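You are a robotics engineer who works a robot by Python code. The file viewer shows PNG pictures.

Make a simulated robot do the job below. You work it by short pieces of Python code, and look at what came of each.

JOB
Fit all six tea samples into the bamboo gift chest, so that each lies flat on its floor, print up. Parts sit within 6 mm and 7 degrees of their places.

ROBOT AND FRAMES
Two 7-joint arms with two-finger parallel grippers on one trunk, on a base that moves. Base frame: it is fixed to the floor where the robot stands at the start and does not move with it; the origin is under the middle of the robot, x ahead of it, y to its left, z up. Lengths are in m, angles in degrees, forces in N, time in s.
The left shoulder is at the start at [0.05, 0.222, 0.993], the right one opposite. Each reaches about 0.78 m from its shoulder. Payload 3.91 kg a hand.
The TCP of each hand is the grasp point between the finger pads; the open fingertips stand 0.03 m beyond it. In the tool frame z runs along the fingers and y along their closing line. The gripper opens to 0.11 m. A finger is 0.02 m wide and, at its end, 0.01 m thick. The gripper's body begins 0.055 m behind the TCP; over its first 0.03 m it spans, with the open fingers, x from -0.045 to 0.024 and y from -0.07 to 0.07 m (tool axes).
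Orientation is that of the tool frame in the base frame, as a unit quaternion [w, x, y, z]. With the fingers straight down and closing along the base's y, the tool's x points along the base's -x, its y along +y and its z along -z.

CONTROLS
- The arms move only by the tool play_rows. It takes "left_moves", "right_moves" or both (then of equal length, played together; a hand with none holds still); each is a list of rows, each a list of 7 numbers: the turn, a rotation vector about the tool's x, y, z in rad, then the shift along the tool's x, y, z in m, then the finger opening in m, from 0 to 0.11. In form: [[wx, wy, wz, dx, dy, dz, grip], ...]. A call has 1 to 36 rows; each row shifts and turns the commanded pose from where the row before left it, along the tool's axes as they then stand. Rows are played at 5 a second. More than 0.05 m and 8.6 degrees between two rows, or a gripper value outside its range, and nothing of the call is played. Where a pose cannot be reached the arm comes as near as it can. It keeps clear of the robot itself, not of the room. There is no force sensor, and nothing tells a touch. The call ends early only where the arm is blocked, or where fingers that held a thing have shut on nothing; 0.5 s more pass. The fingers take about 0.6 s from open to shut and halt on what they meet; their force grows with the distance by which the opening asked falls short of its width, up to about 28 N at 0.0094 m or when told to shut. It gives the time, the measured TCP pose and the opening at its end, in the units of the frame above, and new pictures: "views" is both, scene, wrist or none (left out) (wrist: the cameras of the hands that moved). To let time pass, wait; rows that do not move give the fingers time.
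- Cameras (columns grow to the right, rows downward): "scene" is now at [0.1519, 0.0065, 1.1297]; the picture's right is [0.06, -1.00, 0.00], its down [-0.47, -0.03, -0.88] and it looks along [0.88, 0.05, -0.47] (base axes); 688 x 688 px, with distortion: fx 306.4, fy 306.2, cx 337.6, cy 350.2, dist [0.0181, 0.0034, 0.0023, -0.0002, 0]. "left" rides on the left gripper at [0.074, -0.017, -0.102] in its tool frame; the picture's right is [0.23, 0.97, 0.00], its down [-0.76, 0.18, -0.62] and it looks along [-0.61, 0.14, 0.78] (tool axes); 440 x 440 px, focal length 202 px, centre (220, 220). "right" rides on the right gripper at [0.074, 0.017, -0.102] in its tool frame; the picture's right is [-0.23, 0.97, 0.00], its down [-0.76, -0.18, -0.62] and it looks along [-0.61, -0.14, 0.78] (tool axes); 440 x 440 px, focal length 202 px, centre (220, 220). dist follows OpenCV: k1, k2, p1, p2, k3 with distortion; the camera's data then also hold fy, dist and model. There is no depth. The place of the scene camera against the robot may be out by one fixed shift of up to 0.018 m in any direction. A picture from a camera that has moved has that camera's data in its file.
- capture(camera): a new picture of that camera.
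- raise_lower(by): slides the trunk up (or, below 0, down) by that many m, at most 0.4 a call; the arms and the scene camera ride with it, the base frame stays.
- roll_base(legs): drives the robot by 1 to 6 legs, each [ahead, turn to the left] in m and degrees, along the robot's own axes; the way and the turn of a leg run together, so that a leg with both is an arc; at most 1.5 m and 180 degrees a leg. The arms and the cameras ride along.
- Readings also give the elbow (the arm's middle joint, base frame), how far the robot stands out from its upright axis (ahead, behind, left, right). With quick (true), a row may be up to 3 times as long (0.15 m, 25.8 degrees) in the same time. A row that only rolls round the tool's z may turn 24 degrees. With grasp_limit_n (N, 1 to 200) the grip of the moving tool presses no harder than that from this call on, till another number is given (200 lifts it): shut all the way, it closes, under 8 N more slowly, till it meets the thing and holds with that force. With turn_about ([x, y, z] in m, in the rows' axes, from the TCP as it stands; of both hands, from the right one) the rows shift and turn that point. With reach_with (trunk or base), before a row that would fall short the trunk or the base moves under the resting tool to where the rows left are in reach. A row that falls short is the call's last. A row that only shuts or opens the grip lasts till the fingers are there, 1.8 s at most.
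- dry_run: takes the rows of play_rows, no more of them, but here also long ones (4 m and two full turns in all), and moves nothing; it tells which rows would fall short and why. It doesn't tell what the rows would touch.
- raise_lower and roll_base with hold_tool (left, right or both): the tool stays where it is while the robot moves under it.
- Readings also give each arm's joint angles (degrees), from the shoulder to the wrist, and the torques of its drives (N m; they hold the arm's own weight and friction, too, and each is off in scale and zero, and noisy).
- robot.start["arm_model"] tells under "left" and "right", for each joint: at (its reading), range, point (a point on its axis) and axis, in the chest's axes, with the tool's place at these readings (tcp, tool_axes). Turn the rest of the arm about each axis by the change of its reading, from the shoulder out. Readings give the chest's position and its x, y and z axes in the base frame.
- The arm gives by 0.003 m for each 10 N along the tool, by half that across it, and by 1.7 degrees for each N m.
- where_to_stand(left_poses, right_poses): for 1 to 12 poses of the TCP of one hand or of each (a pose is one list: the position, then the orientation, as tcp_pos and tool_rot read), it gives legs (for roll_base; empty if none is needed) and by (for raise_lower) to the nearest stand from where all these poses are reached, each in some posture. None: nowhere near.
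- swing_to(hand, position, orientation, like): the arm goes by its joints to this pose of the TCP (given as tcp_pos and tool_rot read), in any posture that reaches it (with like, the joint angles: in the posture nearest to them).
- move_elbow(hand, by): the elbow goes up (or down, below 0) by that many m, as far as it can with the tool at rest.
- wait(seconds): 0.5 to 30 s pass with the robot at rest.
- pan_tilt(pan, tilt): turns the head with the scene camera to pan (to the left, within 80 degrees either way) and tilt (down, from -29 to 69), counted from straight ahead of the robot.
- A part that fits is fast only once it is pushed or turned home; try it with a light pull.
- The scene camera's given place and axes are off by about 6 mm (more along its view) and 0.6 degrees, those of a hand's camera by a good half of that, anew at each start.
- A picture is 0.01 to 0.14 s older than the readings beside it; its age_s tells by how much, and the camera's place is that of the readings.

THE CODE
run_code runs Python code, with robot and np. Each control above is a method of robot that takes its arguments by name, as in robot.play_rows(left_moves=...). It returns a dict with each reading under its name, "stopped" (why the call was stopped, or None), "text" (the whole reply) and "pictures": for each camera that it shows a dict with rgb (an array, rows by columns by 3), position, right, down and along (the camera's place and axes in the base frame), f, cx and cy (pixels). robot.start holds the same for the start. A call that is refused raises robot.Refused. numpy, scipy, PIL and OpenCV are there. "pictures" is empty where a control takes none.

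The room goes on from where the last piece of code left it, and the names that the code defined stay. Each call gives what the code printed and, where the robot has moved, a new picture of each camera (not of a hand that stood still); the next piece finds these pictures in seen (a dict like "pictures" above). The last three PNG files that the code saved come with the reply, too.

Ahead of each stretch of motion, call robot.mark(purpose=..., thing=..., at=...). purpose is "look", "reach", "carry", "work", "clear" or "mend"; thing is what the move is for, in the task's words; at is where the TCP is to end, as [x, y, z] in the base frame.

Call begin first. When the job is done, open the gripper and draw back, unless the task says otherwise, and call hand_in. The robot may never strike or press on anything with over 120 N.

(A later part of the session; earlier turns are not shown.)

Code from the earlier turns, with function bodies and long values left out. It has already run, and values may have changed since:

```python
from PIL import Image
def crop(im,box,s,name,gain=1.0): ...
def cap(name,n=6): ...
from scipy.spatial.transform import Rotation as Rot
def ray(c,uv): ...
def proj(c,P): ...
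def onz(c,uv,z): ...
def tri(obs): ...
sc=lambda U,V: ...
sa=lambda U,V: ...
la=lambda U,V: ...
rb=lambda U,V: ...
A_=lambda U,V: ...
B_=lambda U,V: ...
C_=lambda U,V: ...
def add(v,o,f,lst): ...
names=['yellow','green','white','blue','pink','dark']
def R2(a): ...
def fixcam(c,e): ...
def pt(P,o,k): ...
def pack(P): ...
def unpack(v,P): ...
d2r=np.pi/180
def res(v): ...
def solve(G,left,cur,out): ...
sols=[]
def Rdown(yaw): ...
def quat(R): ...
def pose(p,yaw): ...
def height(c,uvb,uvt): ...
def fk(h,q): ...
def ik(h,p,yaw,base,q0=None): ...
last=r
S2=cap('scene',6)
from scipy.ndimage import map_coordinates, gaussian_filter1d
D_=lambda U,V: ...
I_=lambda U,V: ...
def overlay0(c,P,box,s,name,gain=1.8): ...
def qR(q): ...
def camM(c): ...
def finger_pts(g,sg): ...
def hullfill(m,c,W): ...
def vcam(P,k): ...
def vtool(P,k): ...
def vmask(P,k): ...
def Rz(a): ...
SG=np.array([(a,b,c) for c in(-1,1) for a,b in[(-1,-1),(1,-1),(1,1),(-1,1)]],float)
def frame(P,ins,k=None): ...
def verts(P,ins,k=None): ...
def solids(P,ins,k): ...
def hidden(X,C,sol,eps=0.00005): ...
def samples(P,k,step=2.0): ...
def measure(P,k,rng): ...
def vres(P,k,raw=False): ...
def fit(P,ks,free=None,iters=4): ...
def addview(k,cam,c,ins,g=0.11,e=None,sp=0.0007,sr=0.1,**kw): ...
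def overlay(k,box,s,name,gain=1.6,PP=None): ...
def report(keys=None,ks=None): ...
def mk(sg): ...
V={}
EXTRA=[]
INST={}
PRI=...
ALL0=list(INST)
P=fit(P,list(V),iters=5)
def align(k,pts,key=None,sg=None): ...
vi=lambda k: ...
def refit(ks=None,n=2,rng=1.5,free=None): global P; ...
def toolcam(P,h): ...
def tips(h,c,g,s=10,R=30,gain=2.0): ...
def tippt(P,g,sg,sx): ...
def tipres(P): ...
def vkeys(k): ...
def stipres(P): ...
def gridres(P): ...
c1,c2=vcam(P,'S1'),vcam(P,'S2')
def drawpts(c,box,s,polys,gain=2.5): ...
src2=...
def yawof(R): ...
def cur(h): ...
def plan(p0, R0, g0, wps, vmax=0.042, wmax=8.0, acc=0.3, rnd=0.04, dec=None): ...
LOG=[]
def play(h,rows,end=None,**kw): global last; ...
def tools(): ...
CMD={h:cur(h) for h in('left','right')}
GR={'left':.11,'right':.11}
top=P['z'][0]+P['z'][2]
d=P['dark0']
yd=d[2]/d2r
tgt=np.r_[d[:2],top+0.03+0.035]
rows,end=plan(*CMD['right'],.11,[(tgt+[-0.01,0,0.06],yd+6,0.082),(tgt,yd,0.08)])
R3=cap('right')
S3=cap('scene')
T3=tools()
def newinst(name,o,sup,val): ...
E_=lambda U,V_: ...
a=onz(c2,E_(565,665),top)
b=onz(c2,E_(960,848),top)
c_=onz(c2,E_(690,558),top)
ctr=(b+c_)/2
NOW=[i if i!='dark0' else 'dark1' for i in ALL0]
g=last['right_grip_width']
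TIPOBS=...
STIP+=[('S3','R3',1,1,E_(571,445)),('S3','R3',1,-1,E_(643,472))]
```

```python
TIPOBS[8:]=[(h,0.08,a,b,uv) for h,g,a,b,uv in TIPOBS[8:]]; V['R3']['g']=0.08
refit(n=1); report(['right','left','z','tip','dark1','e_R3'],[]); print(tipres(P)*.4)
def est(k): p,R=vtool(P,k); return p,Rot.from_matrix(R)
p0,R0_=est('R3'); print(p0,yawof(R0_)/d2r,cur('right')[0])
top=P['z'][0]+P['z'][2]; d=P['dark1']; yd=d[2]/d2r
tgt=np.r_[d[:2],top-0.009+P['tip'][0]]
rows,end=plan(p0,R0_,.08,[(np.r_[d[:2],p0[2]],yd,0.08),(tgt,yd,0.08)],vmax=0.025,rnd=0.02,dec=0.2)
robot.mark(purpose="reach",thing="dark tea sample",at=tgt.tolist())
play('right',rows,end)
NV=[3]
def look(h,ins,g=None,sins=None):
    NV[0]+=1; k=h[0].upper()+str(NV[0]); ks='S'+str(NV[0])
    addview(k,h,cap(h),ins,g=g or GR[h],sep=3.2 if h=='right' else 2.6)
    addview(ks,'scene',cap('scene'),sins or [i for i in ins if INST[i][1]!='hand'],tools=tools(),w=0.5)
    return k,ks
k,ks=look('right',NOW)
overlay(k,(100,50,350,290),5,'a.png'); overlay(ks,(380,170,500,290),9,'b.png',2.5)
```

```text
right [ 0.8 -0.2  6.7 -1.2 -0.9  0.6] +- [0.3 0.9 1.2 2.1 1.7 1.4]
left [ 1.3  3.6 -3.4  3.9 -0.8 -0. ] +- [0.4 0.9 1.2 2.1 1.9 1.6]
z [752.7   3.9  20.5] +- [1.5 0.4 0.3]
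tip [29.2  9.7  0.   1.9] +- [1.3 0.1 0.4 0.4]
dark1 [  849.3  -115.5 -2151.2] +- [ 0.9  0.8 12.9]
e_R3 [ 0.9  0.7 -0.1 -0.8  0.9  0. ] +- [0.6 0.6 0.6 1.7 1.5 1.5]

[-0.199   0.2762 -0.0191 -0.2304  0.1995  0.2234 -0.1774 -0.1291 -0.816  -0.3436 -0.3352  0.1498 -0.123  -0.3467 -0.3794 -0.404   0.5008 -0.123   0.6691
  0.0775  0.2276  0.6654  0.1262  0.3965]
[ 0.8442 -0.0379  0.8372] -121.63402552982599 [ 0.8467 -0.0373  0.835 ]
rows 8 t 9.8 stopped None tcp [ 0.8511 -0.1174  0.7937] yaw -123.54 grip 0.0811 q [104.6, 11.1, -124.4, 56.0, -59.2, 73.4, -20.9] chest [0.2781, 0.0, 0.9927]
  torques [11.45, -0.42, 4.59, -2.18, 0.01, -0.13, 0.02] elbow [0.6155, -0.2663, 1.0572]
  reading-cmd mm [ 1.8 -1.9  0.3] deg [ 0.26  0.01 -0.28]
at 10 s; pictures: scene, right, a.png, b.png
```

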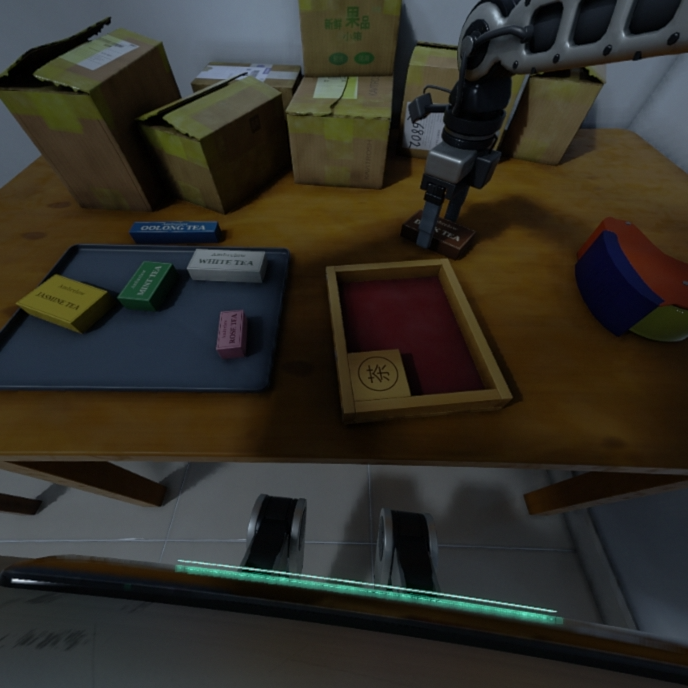

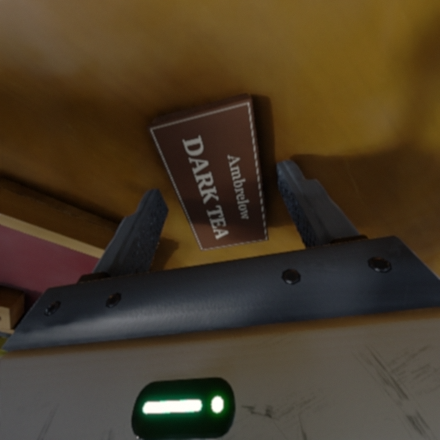

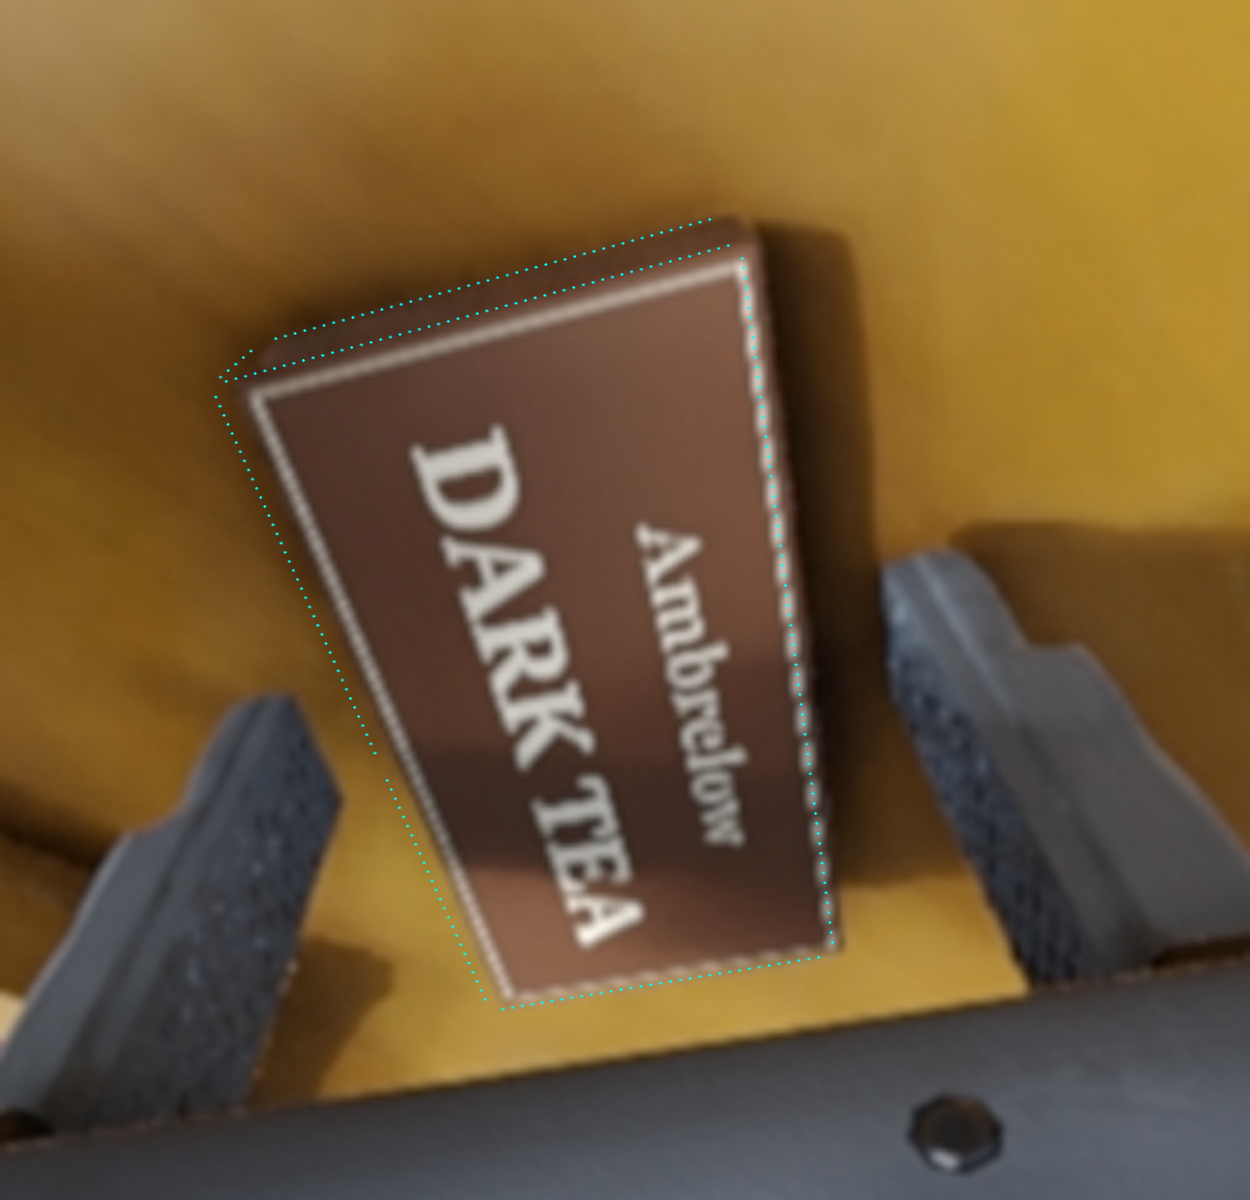

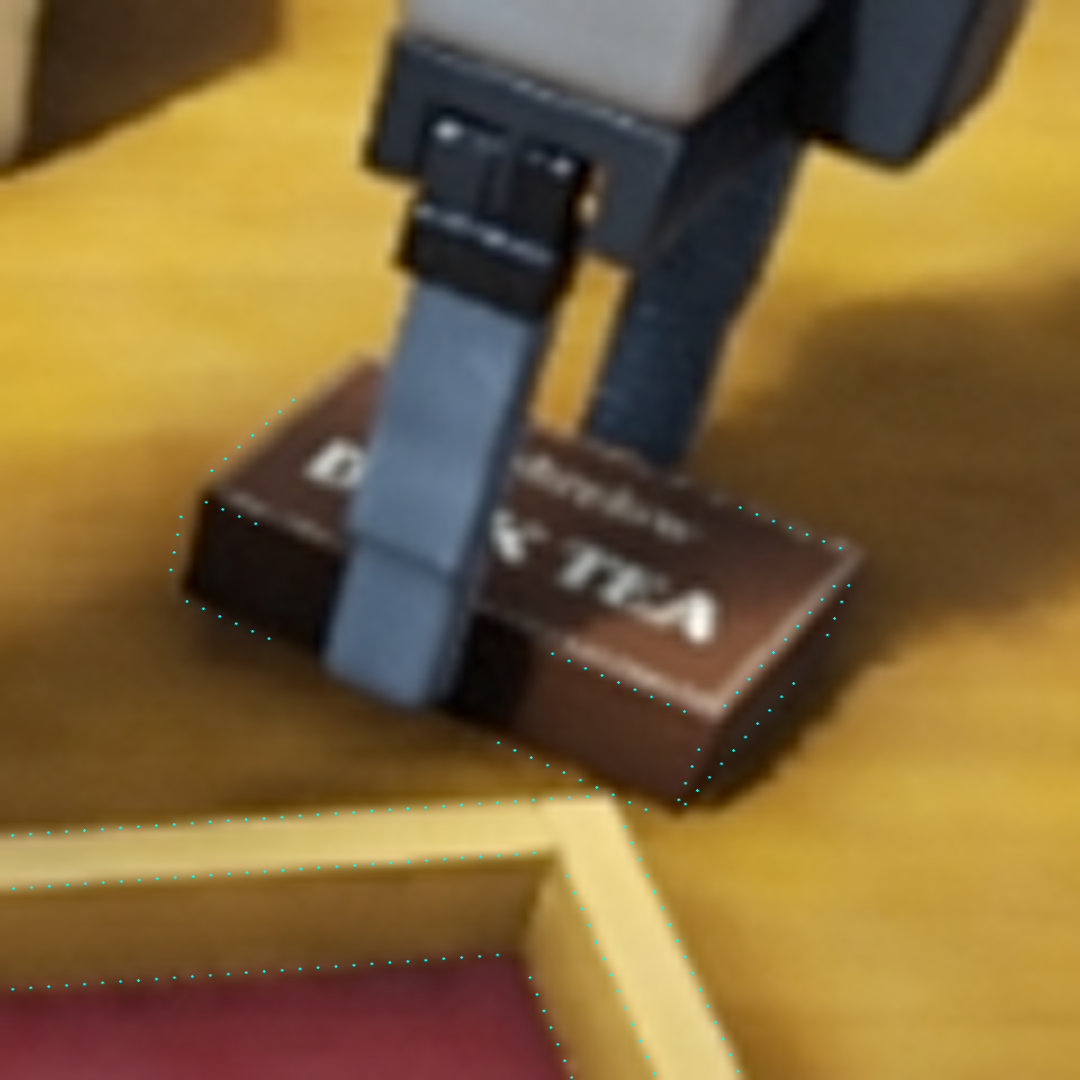

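```python
src3=r'''
from scipy.special import erf
_verts0=globals().get('_verts0',verts)
def verts(P,ins,k=None):
    X=_verts0(P,ins,k); o=INST[ins][0]
    if o=='chest': return X
    c=X[4:8].mean(0); u=(X[5]-X[4]); v=(X[7]-X[4]); L,W=P['d_'+o]; i=P['i_'+o]
    return np.vstack([X,c+SG[4:,:1]*u*(0.5-i[0]/L)+SG[4:,1:2]*v*(0.5-i[1]/W)])
def vkeys(k):
    v=V[k]; s={v['cam'],v['e'],'z','cdim','tip','grid'}
    for i in v['M']: s|={i,'d_'+INST[i][0],'i_'+INST[i][0]}
    return s
BLUR={'scene':0.7,'left':0.55,'right':0.85}
POL={'dark':1,'blue':1,'green':1,'yellow':-1,'pink':-1,'white':-1}
def measure(P,k,rng):
    v=V[k]; im=v['c']['rgb'].astype(np.float32); E=samples(P,k); out=[]; c=vcam(P,k); sg=BLUR[v['cam']]
    def prof(uv,n,offs):
        Q=uv[:,None]+offs[None,:,None]*n[:,None]
        return np.stack([map_coordinates(im[...,ch],[Q[...,1]-.5,Q[...,0]-.5],order=1,mode='nearest').mean(0) for ch in range(3)],1)
    offs=np.arange(-rng-1.5,rng+1.51,0.25)
    for j,e in enumerate(E):
        if e['ins'] in v.get('skip',()): continue
        ob=INST[e['ins']][0]; istop=ob!='chest' and e['a']>=4
        keep=np.ones(len(e['t']),bool); Dm=np.full(len(e['t']),99.)
        for j2,f in enumerate(E):
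            if j2==j or abs(f['n'][0]@e['n'][0])<0.9: continue
            Dm=np.minimum(Dm,np.linalg.norm(e['uv'][:,None]-f['uv'][None],axis=2).min(1))
        keep=Dm>v.get('sep',2.6); lim=np.minimum(rng,np.maximum(Dm/2,1.0))
        idx=np.arange(len(keep)) if istop else np.where(keep)[0]
        if istop: X=verts(P,e['ins'],k)
        for g in np.array_split(idx,max(1,len(idx)//(7 if istop else 5))):
            if len(g)<2: continue
            mid=g[len(g)//2]; wl=np.sqrt(len(g)/5)
            if istop:
                a,b,t=e['a'],e['b'],e['t'][mid]; ul=proj(c,X[a+4]+t*(X[b+4]-X[a+4]))[0]
                n=e['n'][g]; dl=(ul-e['uv'][mid])@e['n'][mid]; n=n*np.sign(dl); nm=e['n'][mid]*np.sign(dl); dl=abs(dl); clean=keep[g].all()
                if not clean and dl<1.6: continue
                r_=rng if dl>=1.6 else lim[g].min()
                of=np.arange(-min(r_+1.5,Dm[g].min()-1.0) if clean else -r_-1.5,dl+r_+1.6,0.33); pr=prof(e['uv'][g],n,of)
                oe,dd=np.meshgrid(np.arange(-r_,r_+.01,0.08),np.arange(-1,1.01,0.1) if dl>=1.6 else [0.]); oe=oe.ravel(); dd=dd.ravel(); ol=oe+dl+dd
                sl=np.hypot(sg,dl*0.15)
                A=np.stack([np.ones((len(oe),len(of))),0.5*erf((of-oe[:,None])/sg/1.414),np.exp(-0.5*((of-ol[:,None])/sl)**2)],2)
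                AtA=A.transpose(0,2,1)@A+np.diag([0,1e-3,1e-3 if dl>=1.6 else 0.3]); Atb=A.transpose(0,2,1)@pr; co=np.linalg.solve(AtA,Atb)
                rs=(pr**2).sum()-(co*Atb).sum((1,2)); rs=rs*(1+0.15*dd**2)+3*dd**2+(1e5*(co[:,2].sum(1)*POL[ob]<0) if dl>=1.6 else 0)
                i=int(np.argmin(rs))
                if abs(oe[i])>r_-0.1: continue
                cs,cl=np.linalg.norm(co[i,1]),np.linalg.norm(co[i,2])
                if clean and (cs>12 or dl<1.6 and cl>10): out.append((e['ins'],a,b,t,e['uv'][mid]+oe[i]*nm,nm,min(1,max(cs,12)/40)*wl*(1 if dl>=1.6 else .7)))
                if dl>=1.6 and cl>10: out.append((e['ins'],a+4,b+4,t,ul+(oe[i]+dd[i])*nm,nm,min(1,cl/30)*wl*(1 if clean else .6)))
                continue
            pr=prof(e['uv'][g],e['n'][g],offs)
            G=np.linalg.norm(gaussian_filter1d(pr,2.0,axis=0,order=1,mode='nearest'),axis=1)*4
            G2=np.where(np.abs(offs)<=lim[g].min(),G,0); i=int(np.argmax(G2))
            if G[i]<3 or not(G[i]>=G[i-1] and G[i]>=G[i+1]): continue
            o=offs[i]+0.25*0.5*(G[i-1]-G[i+1])/(G[i-1]-2*G[i]+G[i+1]-1e-9)
            out.append((e['ins'],e['a'],e['b'],e['t'][mid],e['uv'][mid]+o*e['n'][mid],e['n'][mid],e['w']*min(1,G[i]/10)*wl))
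    M={}
    for ins in v['ins']:
        l=[o for o in out if o[0]==ins]
        if l: M[ins]=[np.array([o[i] for o in l]) for i in range(1,7)]
    v['M']=M
def reltool(k,ins):
    p,R=vtool(P,k); q,Q=frame(P,ins,k); l=R.T@(q-p); a=np.arctan2(Q[1,0],Q[0,0])-yawof(Rot.from_matrix(R))
    a=(a+np.pi)%(2*np.pi)-np.pi
    print(ins,'in tool mm',np.round(l*1000,1),'yaw',round(a/d2r,2),'grip depth',round((P['tip'][0]-l[2]+P['z'][2]/2)*1000,1)); return l,a
'''
exec(src3)
for n in names: P['i_'+n]=np.array([0.0018,0.0018]); PRI['i_'+n]=(P['i_'+n].copy(),np.array([0.0005,0.0005]))
F_=lambda U,V_:np.array([100+U/5,50+V_/5])
align(k,[('dark1',8,F_(253,397)),('dark1',9,F_(510,999)),('dark1',10,F_(833,945)),('dark1',11,F_(743,266))])
refit(n=3); report([a for a in P if not a.startswith('e_')]+['e_S0','e_R3','e_R4']); reltool(k,'dark1')
overlay(k,(100,50,350,290),5,'a.png')
```

```text
align R4 [-1.9  0.6 -0.8  0.5 -0.5  0.8] [ 0.   0.  -0.1 -0.   0.1  0.  -0.  -0. ]
scene [  1.9  12.6   3.3   5.8  -6.9 -15.9] +- [0.8 1.1 1.3 1.4 1.5 1.5]
left [ 1.2  3.6 -3.5  3.7 -0.7  0.2] +- [0.4 0.9 1.2 2.2 1.9 1.6]
right [ 0.9 -0.2  6.7 -0.9 -1.7  0.9] +- [0.3 0.9 1.1 1.9 1.6 1.4]
z [751.5   3.9  20.7] +- [1.4 0.5 0.3]
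cdim [195.  150.6  12.2  31.4  10.5  59.3  59.8] +- [0.3 0.3 0.1 0.4 0.6 0.2 0.2]
chest0 [638.5 -55.9 198.7] +- [0.5 0.5 1.5]
d_yellow [88.7 58.8] +- [0.3 0.2]
yellow0 [  641.6   383.  -1852.6] +- [0.8 0.9 6. ]
d_green [73.7 43.7] +- [0.3 0.2]
green0 [683.9 293.1 -18.5] +- [0.8 0.8 9.4]
d_white [103.7  43.8] +- [0.4 0.2]
white0 [  735.5   196.4 -1523.4] +- [0.7 0.7 6. ]
d_blue [133.6  28.9] +- [0.5 0.3]
blue0 [  810.4   307.1 -1449.8] +- [0.9 1.  7. ]
d_pink [58.8 28.8] +- [0.3 0.2]
pink0 [612.4 154.6 217.3] +- [ 0.7  0.6 10.9]
d_dark [103.7  58.6] +- [0.4 0.2]
dark0 [  847.2   -38.5 -2142.7] +- [ 0.9  0.7 15.2]
tip [29.2  9.7  0.1  1.9] +- [1.3 0.1 0.4 0.4]
grid [15.   1.2] +- [0.1 0.4]
dark1 [  850.2  -116.5 -2150.8] +- [0.5 0.6 2.6]
i_yellow [1.8 1.8] +- [0.5 0.5]
i_green [1.8 1.8] +- [0.5 0.5]
i_white [1.8 1.8] +- [0.5 0.5]
i_blue [1.8 1.8] +- [0.5 0.5]
i_pink [1.8 1.8] +- [0.5 0.5]
i_dark [1.7 1.8] +- [0.1 0.1]
e_S0 [-1.1  3.8 -5.4  0.1  1.3 -0.3] +- [0.9 1.  1.  1.6 1.6 1.3]
e_R3 [ 1.3  0.6  0.3 -0.6  1.5  0.7] +- [0.5 0.5 0.5 1.6 1.4 1.4]
e_R4 [-0.6  0.1 -0.6 -0.1 -0.9 -0.7] +- [0.5 0.5 0.5 1.6 1.6 1.6]
S0 122 med 0.12; S1 134 med 0.14; S2 221 med 0.1; L0 23 med 0.09; L2 127 med 0.08; R0 19 med 0.21; R2 106 med 0.2; R3 47 med 0.1; S3 221 med 0.11; R4 81 med 0.09; S4 214 med 0.1; 
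dark1 in tool mm [-1.3  0.4 33.6] yaw 0.26 grip depth 6.0
at 10 s; pictures: a.png
```

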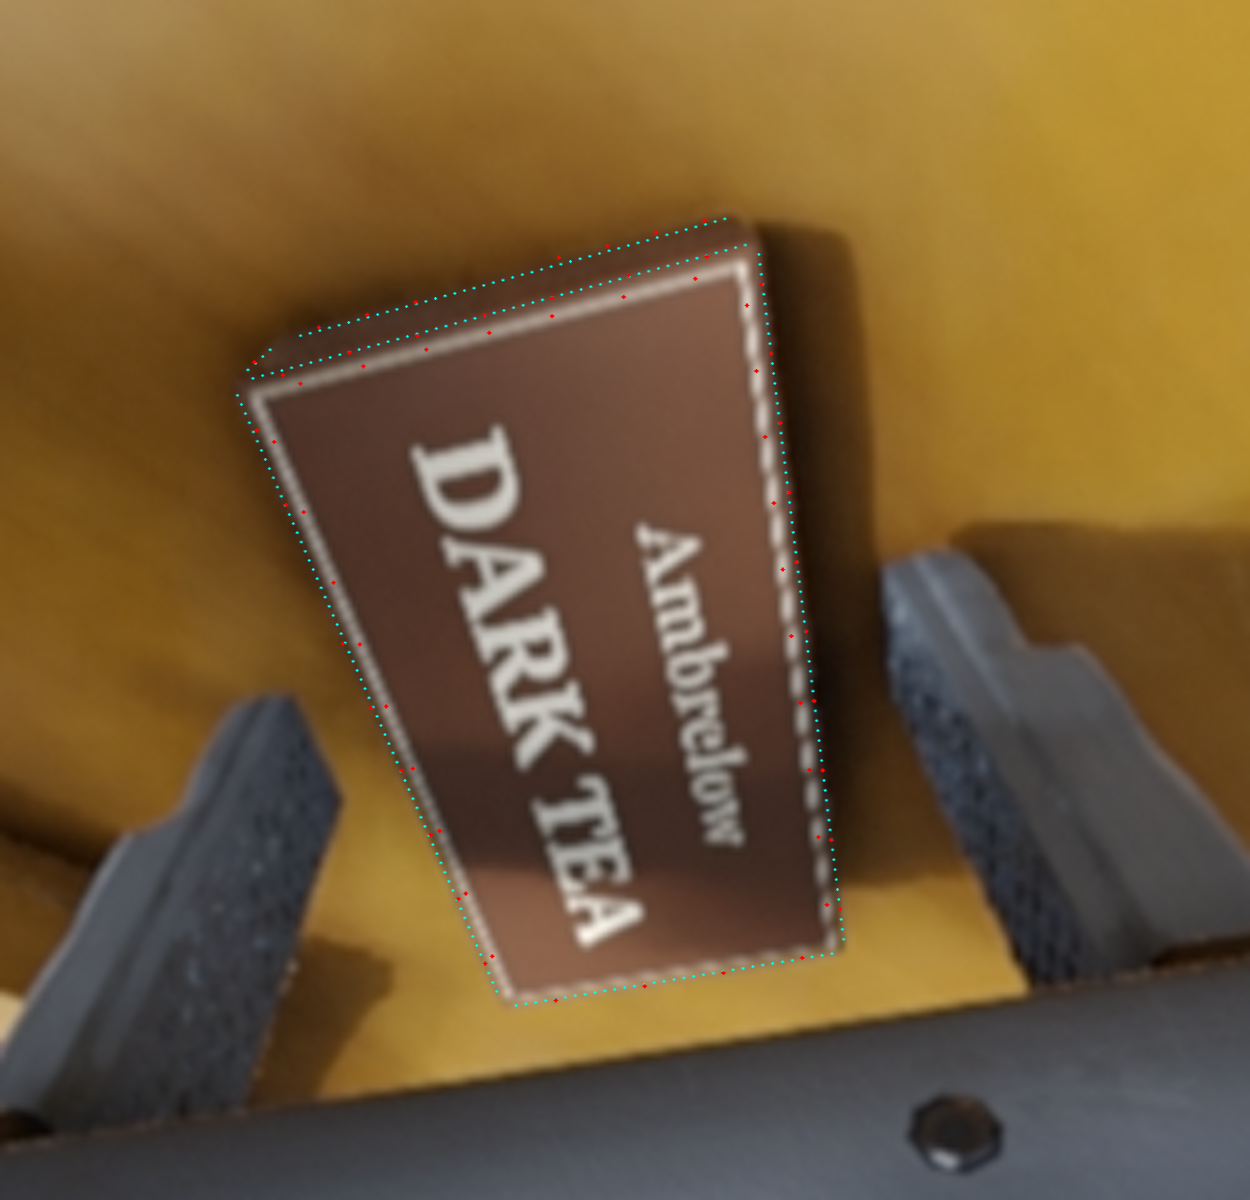

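```python
p0,R0_=est(k)
robot.mark(purpose="reach",thing="dark tea sample",at=(p0-[0,0,0.002]).tolist())
play('right',[[0,0,0,-0.0008,0.0003,0.002,0.07],[0,0,0,0,0,0,0.0]],grasp_limit_n=15)
l,a=reltool(k,'dark1')
def inhand(o,l,a):
    newinst(o+'H',o,'hand',[l[0],l[1],l[2],a,0,0]); return o+'H'
H=inhand('dark',l+[0.0008,-0.0004,-0.002],0)
NOW=[i for i in NOW if i!='dark1']
k,ks=look('right',NOW+[H],g=0.0575)
def track(k,free,rngs=(4,2.5,1.5)):
    global P
    for r_ in rngs: measure(P,k,r_); P=fit(P,[k],free=free,iters=5)
track(k,[H]); report([H],[k]); reltool(k,H)
overlay(k,(100,50,350,290),5,'a.png'); overlay(ks,(380,170,500,290),9,'b.png',2.5)
```

```text
rows 2 t 11.3 stopped None tcp [ 0.8522 -0.1164  0.7913] yaw -123.54 grip 0.058 q [104.3, 11.0, -124.5, 56.0, -59.4, 73.1, -20.9] chest [0.278, 0.0, 0.9927]
  torques [11.54, 0.3, 4.44, -2.22, 0.02, -0.06, 0.01] elbow [0.6146, -0.2658, 1.0564]
dark1 in tool mm [-1.3  0.4 33.6] yaw 0.26 grip depth 6.0
darkH [ -8.   -1.2  33.5 -11.4 -79.8  47. ] +- [ 0.2  0.2  0.4  4.1 22.6 10.3]
R5 43 med 0.13; 
darkH in tool mm [-8.  -1.2 33.5] yaw -0.76 grip depth 6.1
at 11 s; pictures: scene, right, a.png, b.png
```

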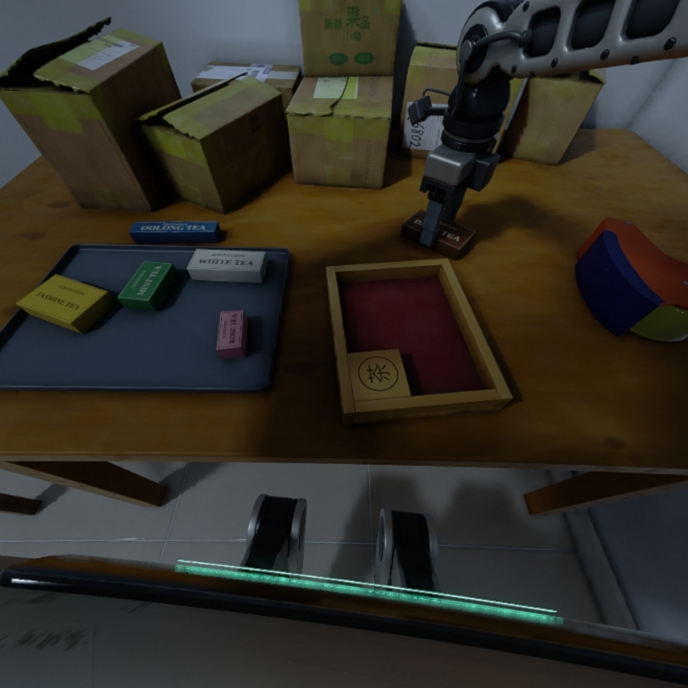

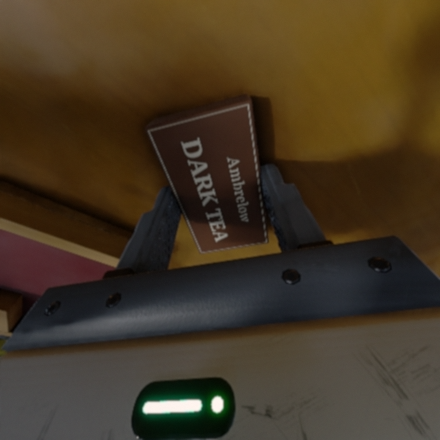

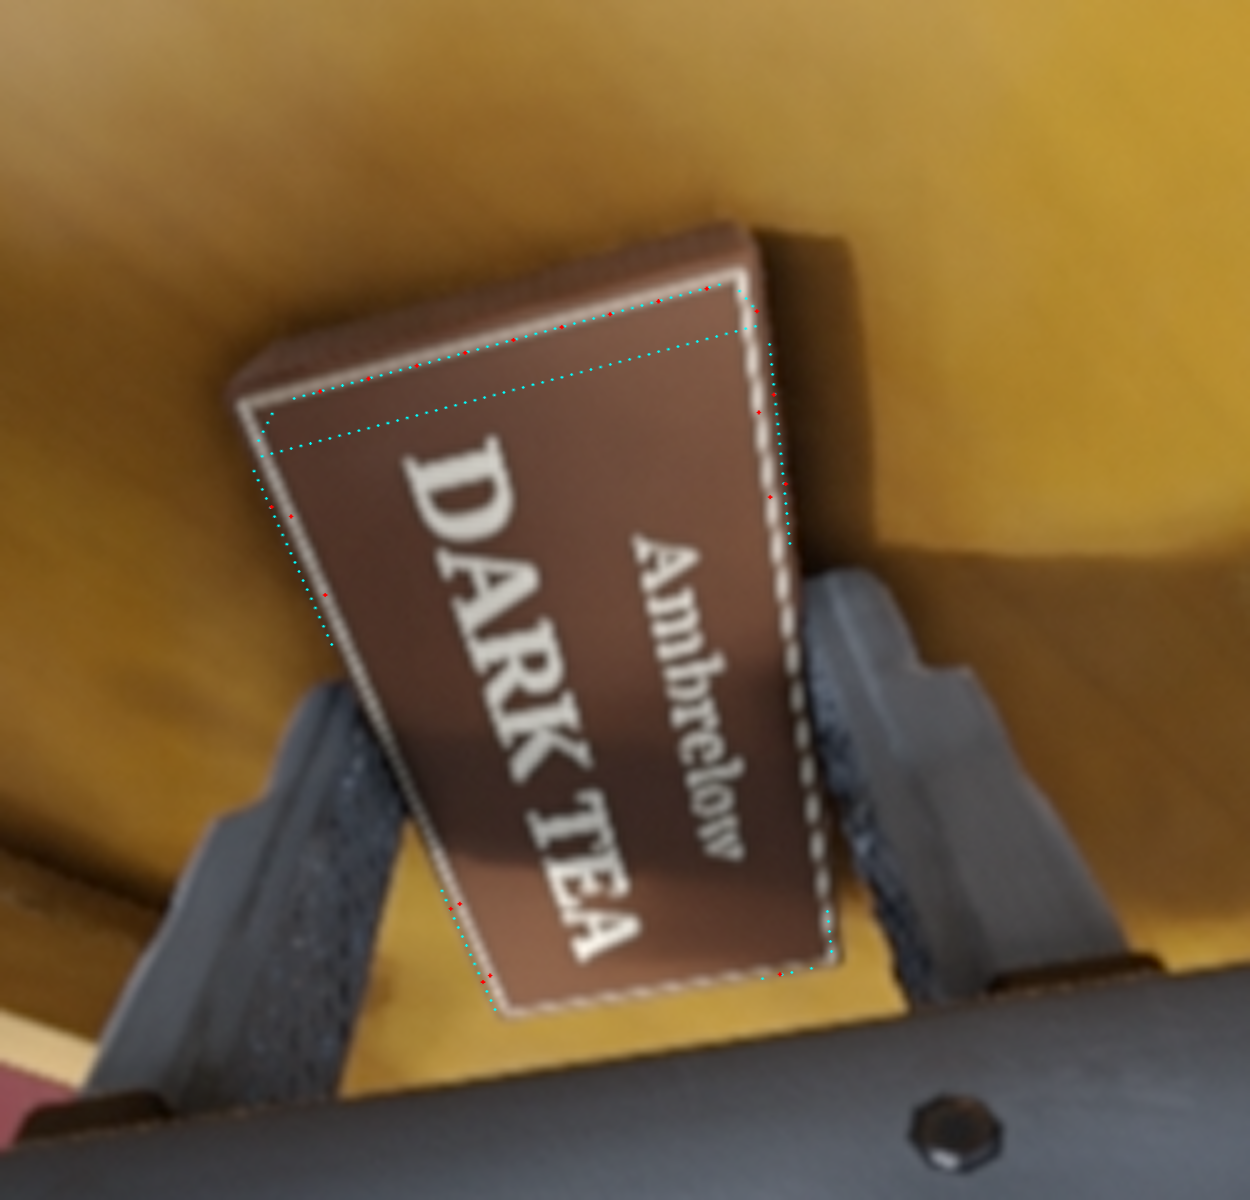

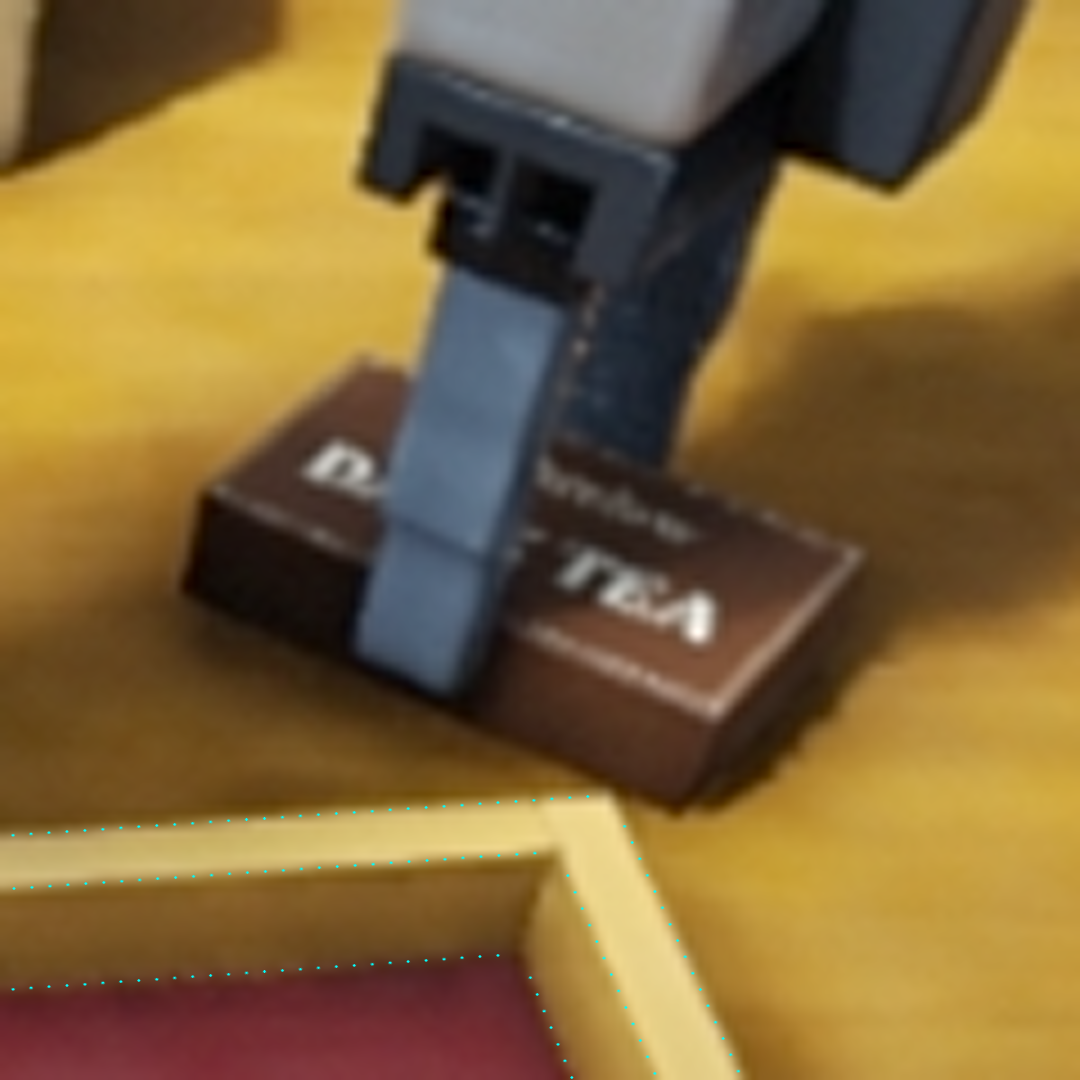

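```python
def inhand(o,l,a):
    H=o+'H'; newinst(H,o,'hand',[l[0],0,l[2],a,0,0]); PRI[H]=(P[H].copy(),np.array([0.003,0.0004,0.003,0.3*d2r,0.7*d2r,1.0*d2r])); return H
def track(k,free,rngs=(4,2.5,1.5,1.5)):
    global P
    for r_ in rngs:
        measure(P,k,r_)
        if r_>2:
            for i,m in list(V[k]['M'].items()):
                ok=(m[0]<10) if INST[i][0]=='chest' else (m[0]>=4)
                if ok.any(): V[k]['M'][i]=[x[ok] for x in m]
                else: del V[k]['M'][i]
        P=fit(P,[k],free=free,iters=5)
H=inhand('dark',l+[0.0008,-0.0004,-0.002],0)
track(k,[H]); report([H],[k]); reltool(k,H)
overlay(k,(100,50,350,290),5,'a.png')
def fingerpolys(k,g):
    p,R=vtool(P,k); out=[]
    for sg in(-1,1):
        a,b=tippt(P,g,sg,1),tippt(P,g,sg,-1); up=np.array([0,0,-0.025])
        out.append((np.array([a,b,b+up,a+up])@R.T+p,(255,0,0)))
    out.append((np.array([(x,y,-.055) for x,y in[(-.024,-.055),(.024,-.055),(.024,.055),(-.024,.055)]])@R.T+p,(0,255,0)))
    return out
track(ks,[V[ks]['e']],(1.5,))
Image.fromarray(drawpts(vcam(P,ks),(380,170,500,290),9,fingerpolys(k,0.057)+[(verts(P,H,k)[4:8],(0,255,255))],2.0)).save('b.png')
```

```text
darkH [-13.4  -0.2  30.8   1.7   0.9   6.3] +- [ 0.2  0.2  0.5  3.8 11.9 10.8]
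R5 38 med 0.16; 
darkH in tool mm [-13.4  -0.2  30.8] yaw 0.09 grip depth 8.7
at 11 s; pictures: a.png, b.png
```

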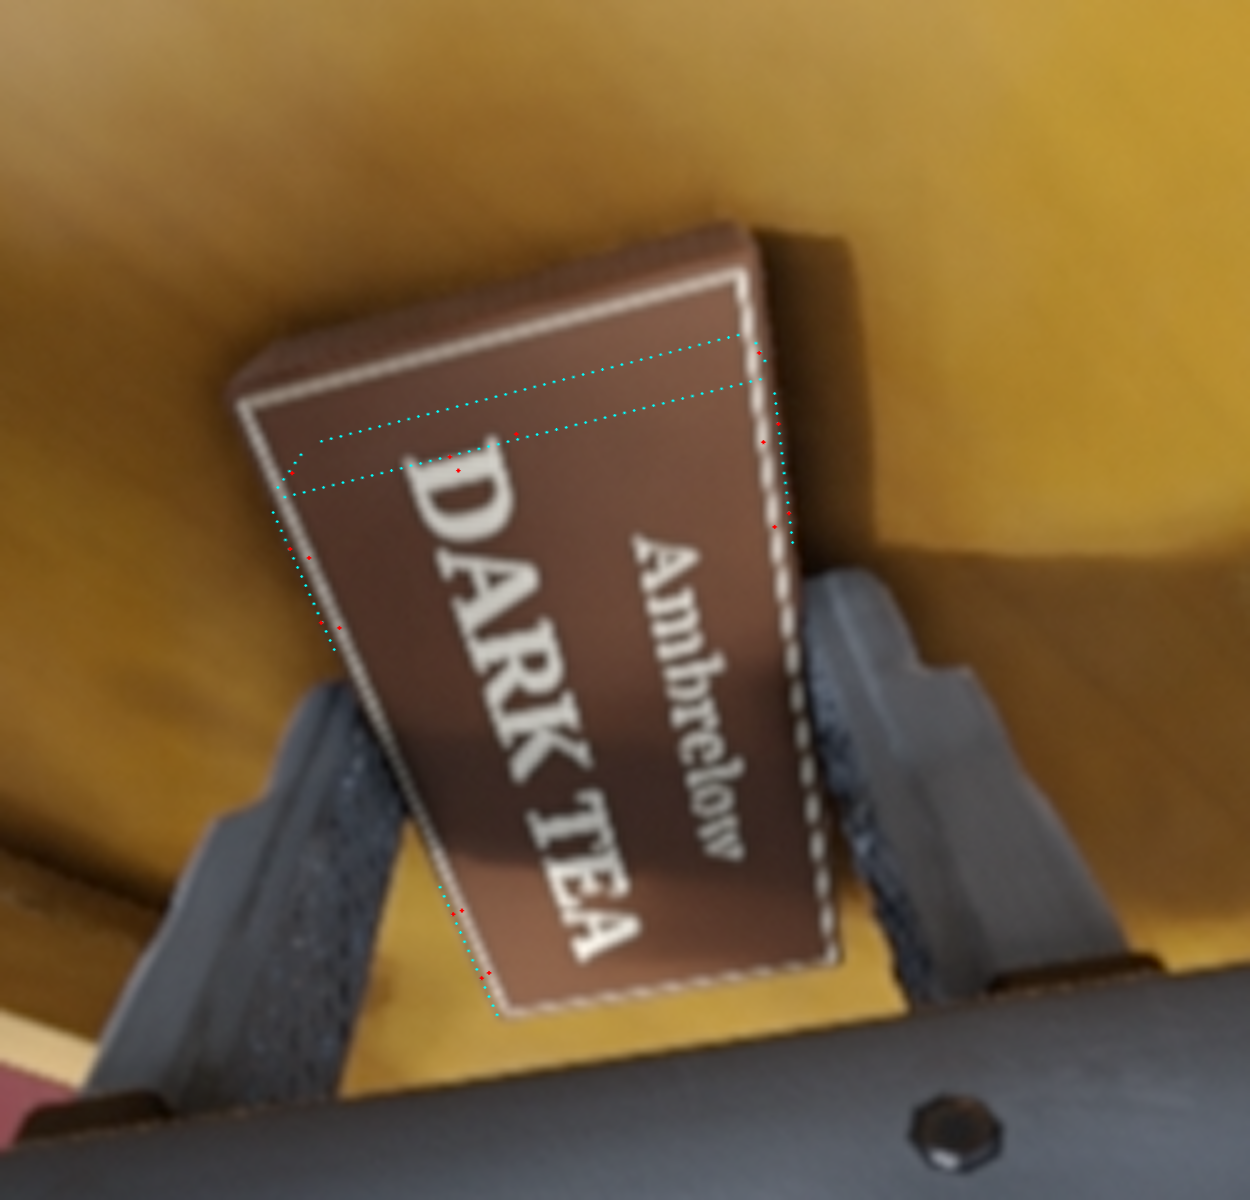

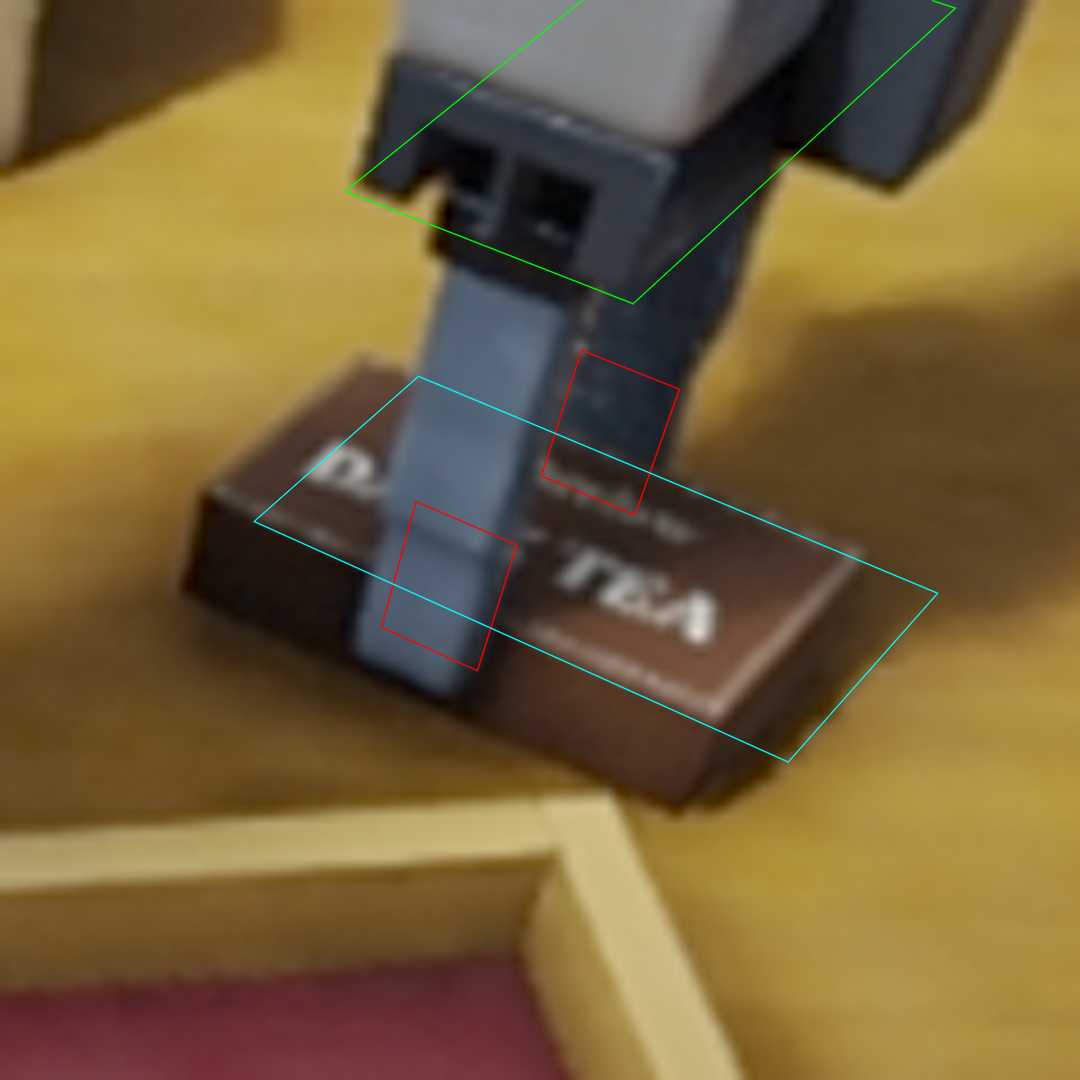

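```python
src4=r'''
def vres(P,k,raw=False):
    v=V[k]; c=vcam(P,k); r=[np.zeros(0)]
    for ins,(a,b,t,uv,n,w) in v['M'].items():
        X=verts(P,ins,k); r.append(((proj(c,X[a]+t[:,None]*(X[b]-X[a]))-uv)*n).sum(1))
    r=np.concatenate(r)
    return r if raw else r*v['W']
def reweight(P,k):
    v=V[k]; r=vres(P,k,True)
    if not len(r): v['W']=r; return
    w=np.concatenate([m[5] for m in v['M'].values()]); s=max(0.35,2*np.median(np.abs(r)))
    v['W']=w*v.get('w',1)*0.7/0.3/np.sqrt(1+(r/s)**2)
_fit0=globals().get('_fit0',fit)
def fit(P,ks,free=None,iters=4):
    for i in range(iters):
        for k in ks: reweight(P,k)
        P=_fit0(P,ks,free,1)
    return P
'''
exec(src4)
H=inhand('dark',l+[0.0008,-0.0004,-0.002],0)
track(k,[H]); track(k,[V[k]['e']],(2,1.5)); refit(n=2)
report([a for a in P if a[:2] not in('e_','i_')]+['e_R3','e_R4','e_R5']); reltool(k,H)
overlay(k,(0,50,350,330),4,'a.png')
```

```text
scene [  1.7  12.6   3.4   5.6  -6.6 -15.7] +- [0.7 1.  1.2 1.3 1.4 1.4]
left [ 1.2  3.5 -3.3  3.8 -0.6  0.4] +- [0.4 0.8 1.1 2.2 1.9 1.6]
right [ 1.  -0.2  6.9 -0.7 -1.7  0.9] +- [0.3 0.8 1.  1.8 1.5 1.3]
z [751.4   4.   20.7] +- [1.3 0.4 0.2]
cdim [195.  150.6  12.2  31.4  10.4  59.4  59.7] +- [0.3 0.2 0.1 0.4 0.5 0.2 0.2]
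chest0 [638.4 -55.8 198.7] +- [0.5 0.5 1.5]
d_yellow [88.7 58.8] +- [0.3 0.2]
yellow0 [  641.6   383.  -1853.3] +- [0.8 0.9 5.6]
d_green [73.7 43.7] +- [0.3 0.2]
green0 [683.9 293.2 -18.9] +- [0.8 0.8 8.9]
d_white [103.7  43.8] +- [0.3 0.2]
white0 [  735.4   196.4 -1523.4] +- [0.7 0.7 5.8]
d_blue [133.6  28.9] +- [0.5 0.3]
blue0 [  810.4   307.1 -1449.7] +- [0.9 1.  6.6]
d_pink [58.7 28.7] +- [0.2 0.2]
pink0 [612.4 154.7 217.6] +- [ 0.6  0.6 10.4]
d_dark [103.7  58.6] +- [0.4 0.2]
dark0 [  847.1   -38.4 -2142.7] +- [ 0.9  0.7 15.1]
tip [29.4  9.7  0.   1.9] +- [1.2 0.1 0.4 0.4]
grid [15.   1.2] +- [0.1 0.3]
dark1 [  850.   -116.5 -2150.9] +- [0.5 0.5 2.6]
darkH [-1.4 -0.1 30.8  3.2  4.9 -0.9] +- [0.5 0.2 1.3 2.5 9.9 5.8]
e_R3 [ 1.2  0.6  0.2 -0.6  1.4  0.7] +- [0.5 0.5 0.5 1.6 1.4 1.4]
e_R4 [-0.7  0.1 -0.6 -0.2 -0.9 -0.7] +- [0.5 0.4 0.5 1.6 1.6 1.6]
e_R5 [ 0.2  0.   0.1 -0.   0.4 -0.3] +- [0.6 0.5 0.6 1.6 1.5 1.6]
S0 122 med 0.11; S1 134 med 0.13; S2 221 med 0.1; L0 23 med 0.1; L2 127 med 0.08; R0 19 med 0.22; R2 106 med 0.21; R3 46 med 0.09; S3 221 med 0.1; R4 82 med 0.07; S4 214 med 0.1; R5 62 med 0.08; S5 208 med 0.1; 
darkH in tool mm [-1.4 -0.1 30.8] yaw 0.18 grip depth 9.0
at 11 s; pictures: a.png
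```

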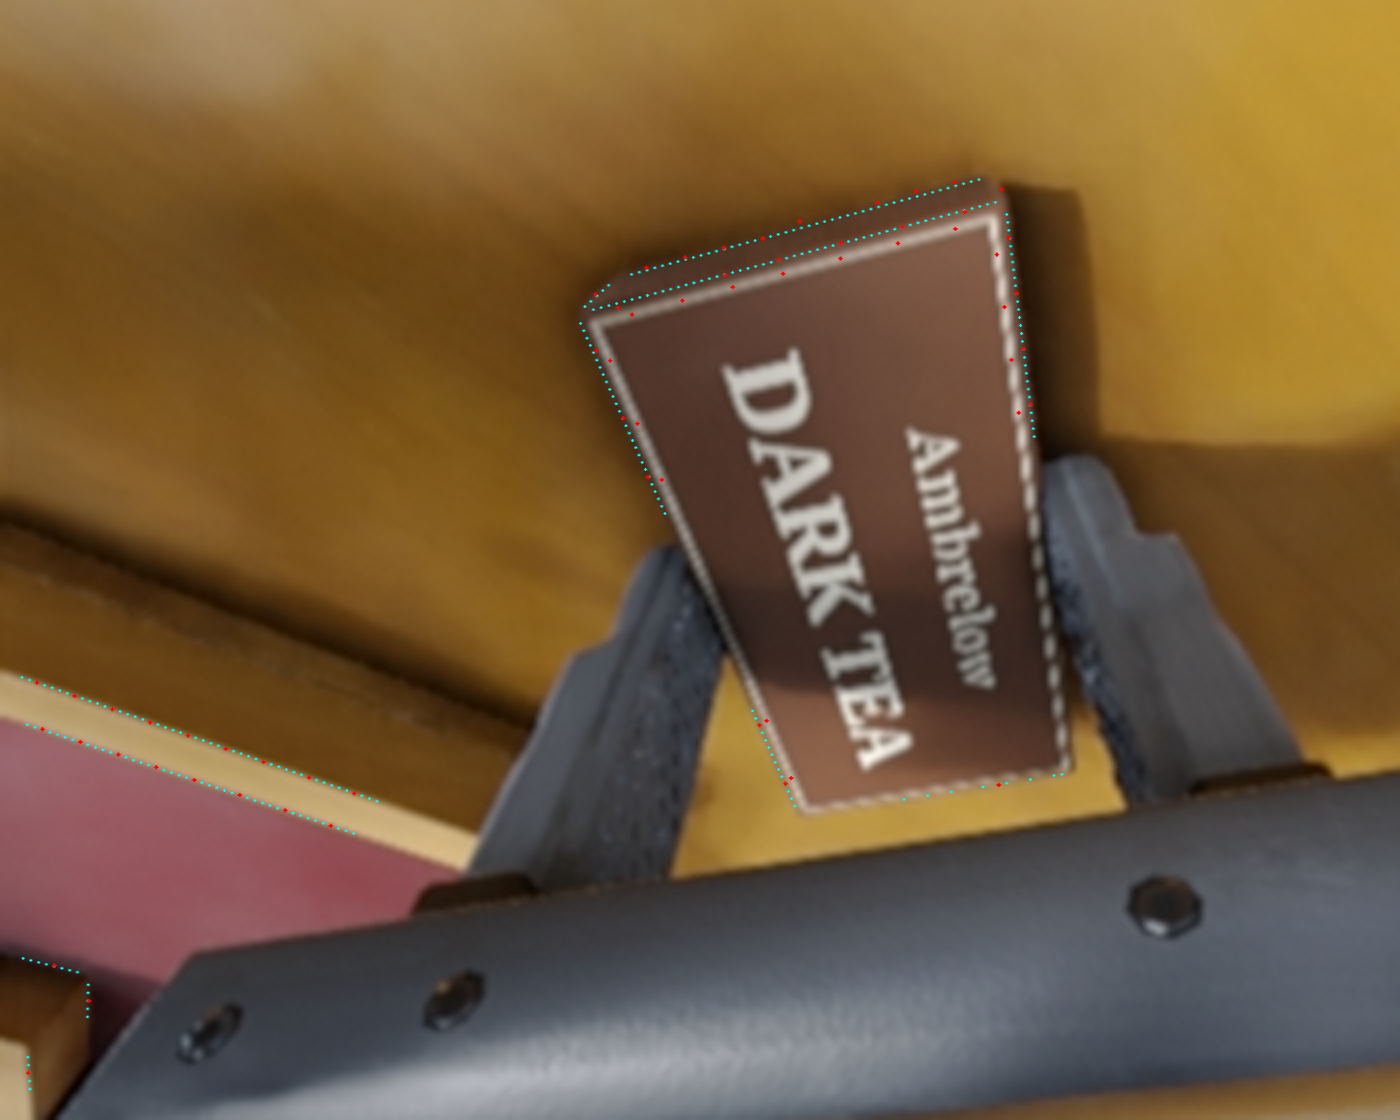

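```python
CH='chest0'
def slot(o):
    i,j,a,b=sols[0][o]; return np.array([(i+a/2-6.5)*0.015,(j+b/2-5)*0.015])
def placepose(H,uv,yrel,zb):
    # piece centre at chest coords uv, piece yaw yrel (deg) against the chest, its underside zb above the rim
    x,y,a=P[CH]; e=P[H]; yaw=a+yrel*d2r-e[3]
    c=np.r_[np.array([x,y])+R2(a)@uv,P['z'][0]+P['cdim'][3]+zb+P['z'][2]/2]
    return c-Rdown(yaw).apply(e[:3]),yaw/d2r
def inchest(ins,k=None):
    p,R=frame(P,CH); X=(verts(P,ins,k)[:8]-p)@R; X[:,2]-=P['cdim'][3]; q,Q=frame(P,ins,k)
    L,W=P['cdim'][:2]; Y=X*1000+[L*500,W*500,0]
    print(ins,'off slot mm',np.round((X.mean(0)[:2]-slot(INST[ins][0]))*1000,2),'yaw',round(((np.arctan2(Q[1,0],Q[0,0])-P[CH][2])/d2r+45)%90-45,2),'u',np.round([Y[:4,0].min(),Y[:4,0].max()],1),'v',np.round([Y[:4,1].min(),Y[:4,1].max()],1),'bottom vs rim',np.round(Y[:4,2],1))
p0,R0_=est(k)
tgt,yw=placepose(H,slot('dark')+[-0.001,0.001],-90,0.006)
rows,end=plan(p0,R0_,0,[(p0+[0,0,0.062],yawof(R0_)/d2r,0),(np.r_[tgt[:2],p0[2]+0.062],yw,0),(tgt,yw,0)],vmax=0.03,rnd=0.025,acc=0.25)
robot.mark(purpose="carry",thing="dark tea sample",at=(tgt-[0,0,0.016]).tolist())
play('right',rows,end)
k,ks=look('right',NOW+[H],g=0.0575)
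overlay(k,(0,0,440,330),3.2,'a.png')
track(k,[V[k]['e']]); track(ks,[V[ks]['e']],(2,1.5)); report([V[k]['e']],[k,ks]); inchest(H,k)
overlay(k,(0,0,440,330),3.2,'b.png'); overlay(ks,(320,200,520,420),5.5,'c.png',2.5)
```

```text
rows 11 t 13.9 stopped None tcp [ 0.7092 -0.0598  0.8298] yaw -78.8 grip 0.058 q [116.1, 19.1, -118.1, 97.4, -66.6, 69.9, -33.6] chest [0.2777, -0.0008, 0.994]
  torques [9.86, 1.28, 5.89, -1.72, 0.01, -0.03, 0.03] elbow [0.5886, -0.3052, 1.1128]
  reading-cmd mm [ 1.5  2.6 -0.1] deg [-0.23 -0.1  -0.01]
e_R6 [-0.5  0.8  0.  -1.8  0.1 -1. ] +- [0.2 0.2 0.1 1.2 1.1 1.2]
R6 150 med 0.16; S6 185 med 0.1; 
darkH off slot mm [-1.01  1.65] yaw -0.01 u [134.7 193.3] v [  2.5 106.3] bottom vs rim [5.1 5.7 6.  5.4]
at 14 s; pictures: scene, right, a.png, b.png, c.png
```

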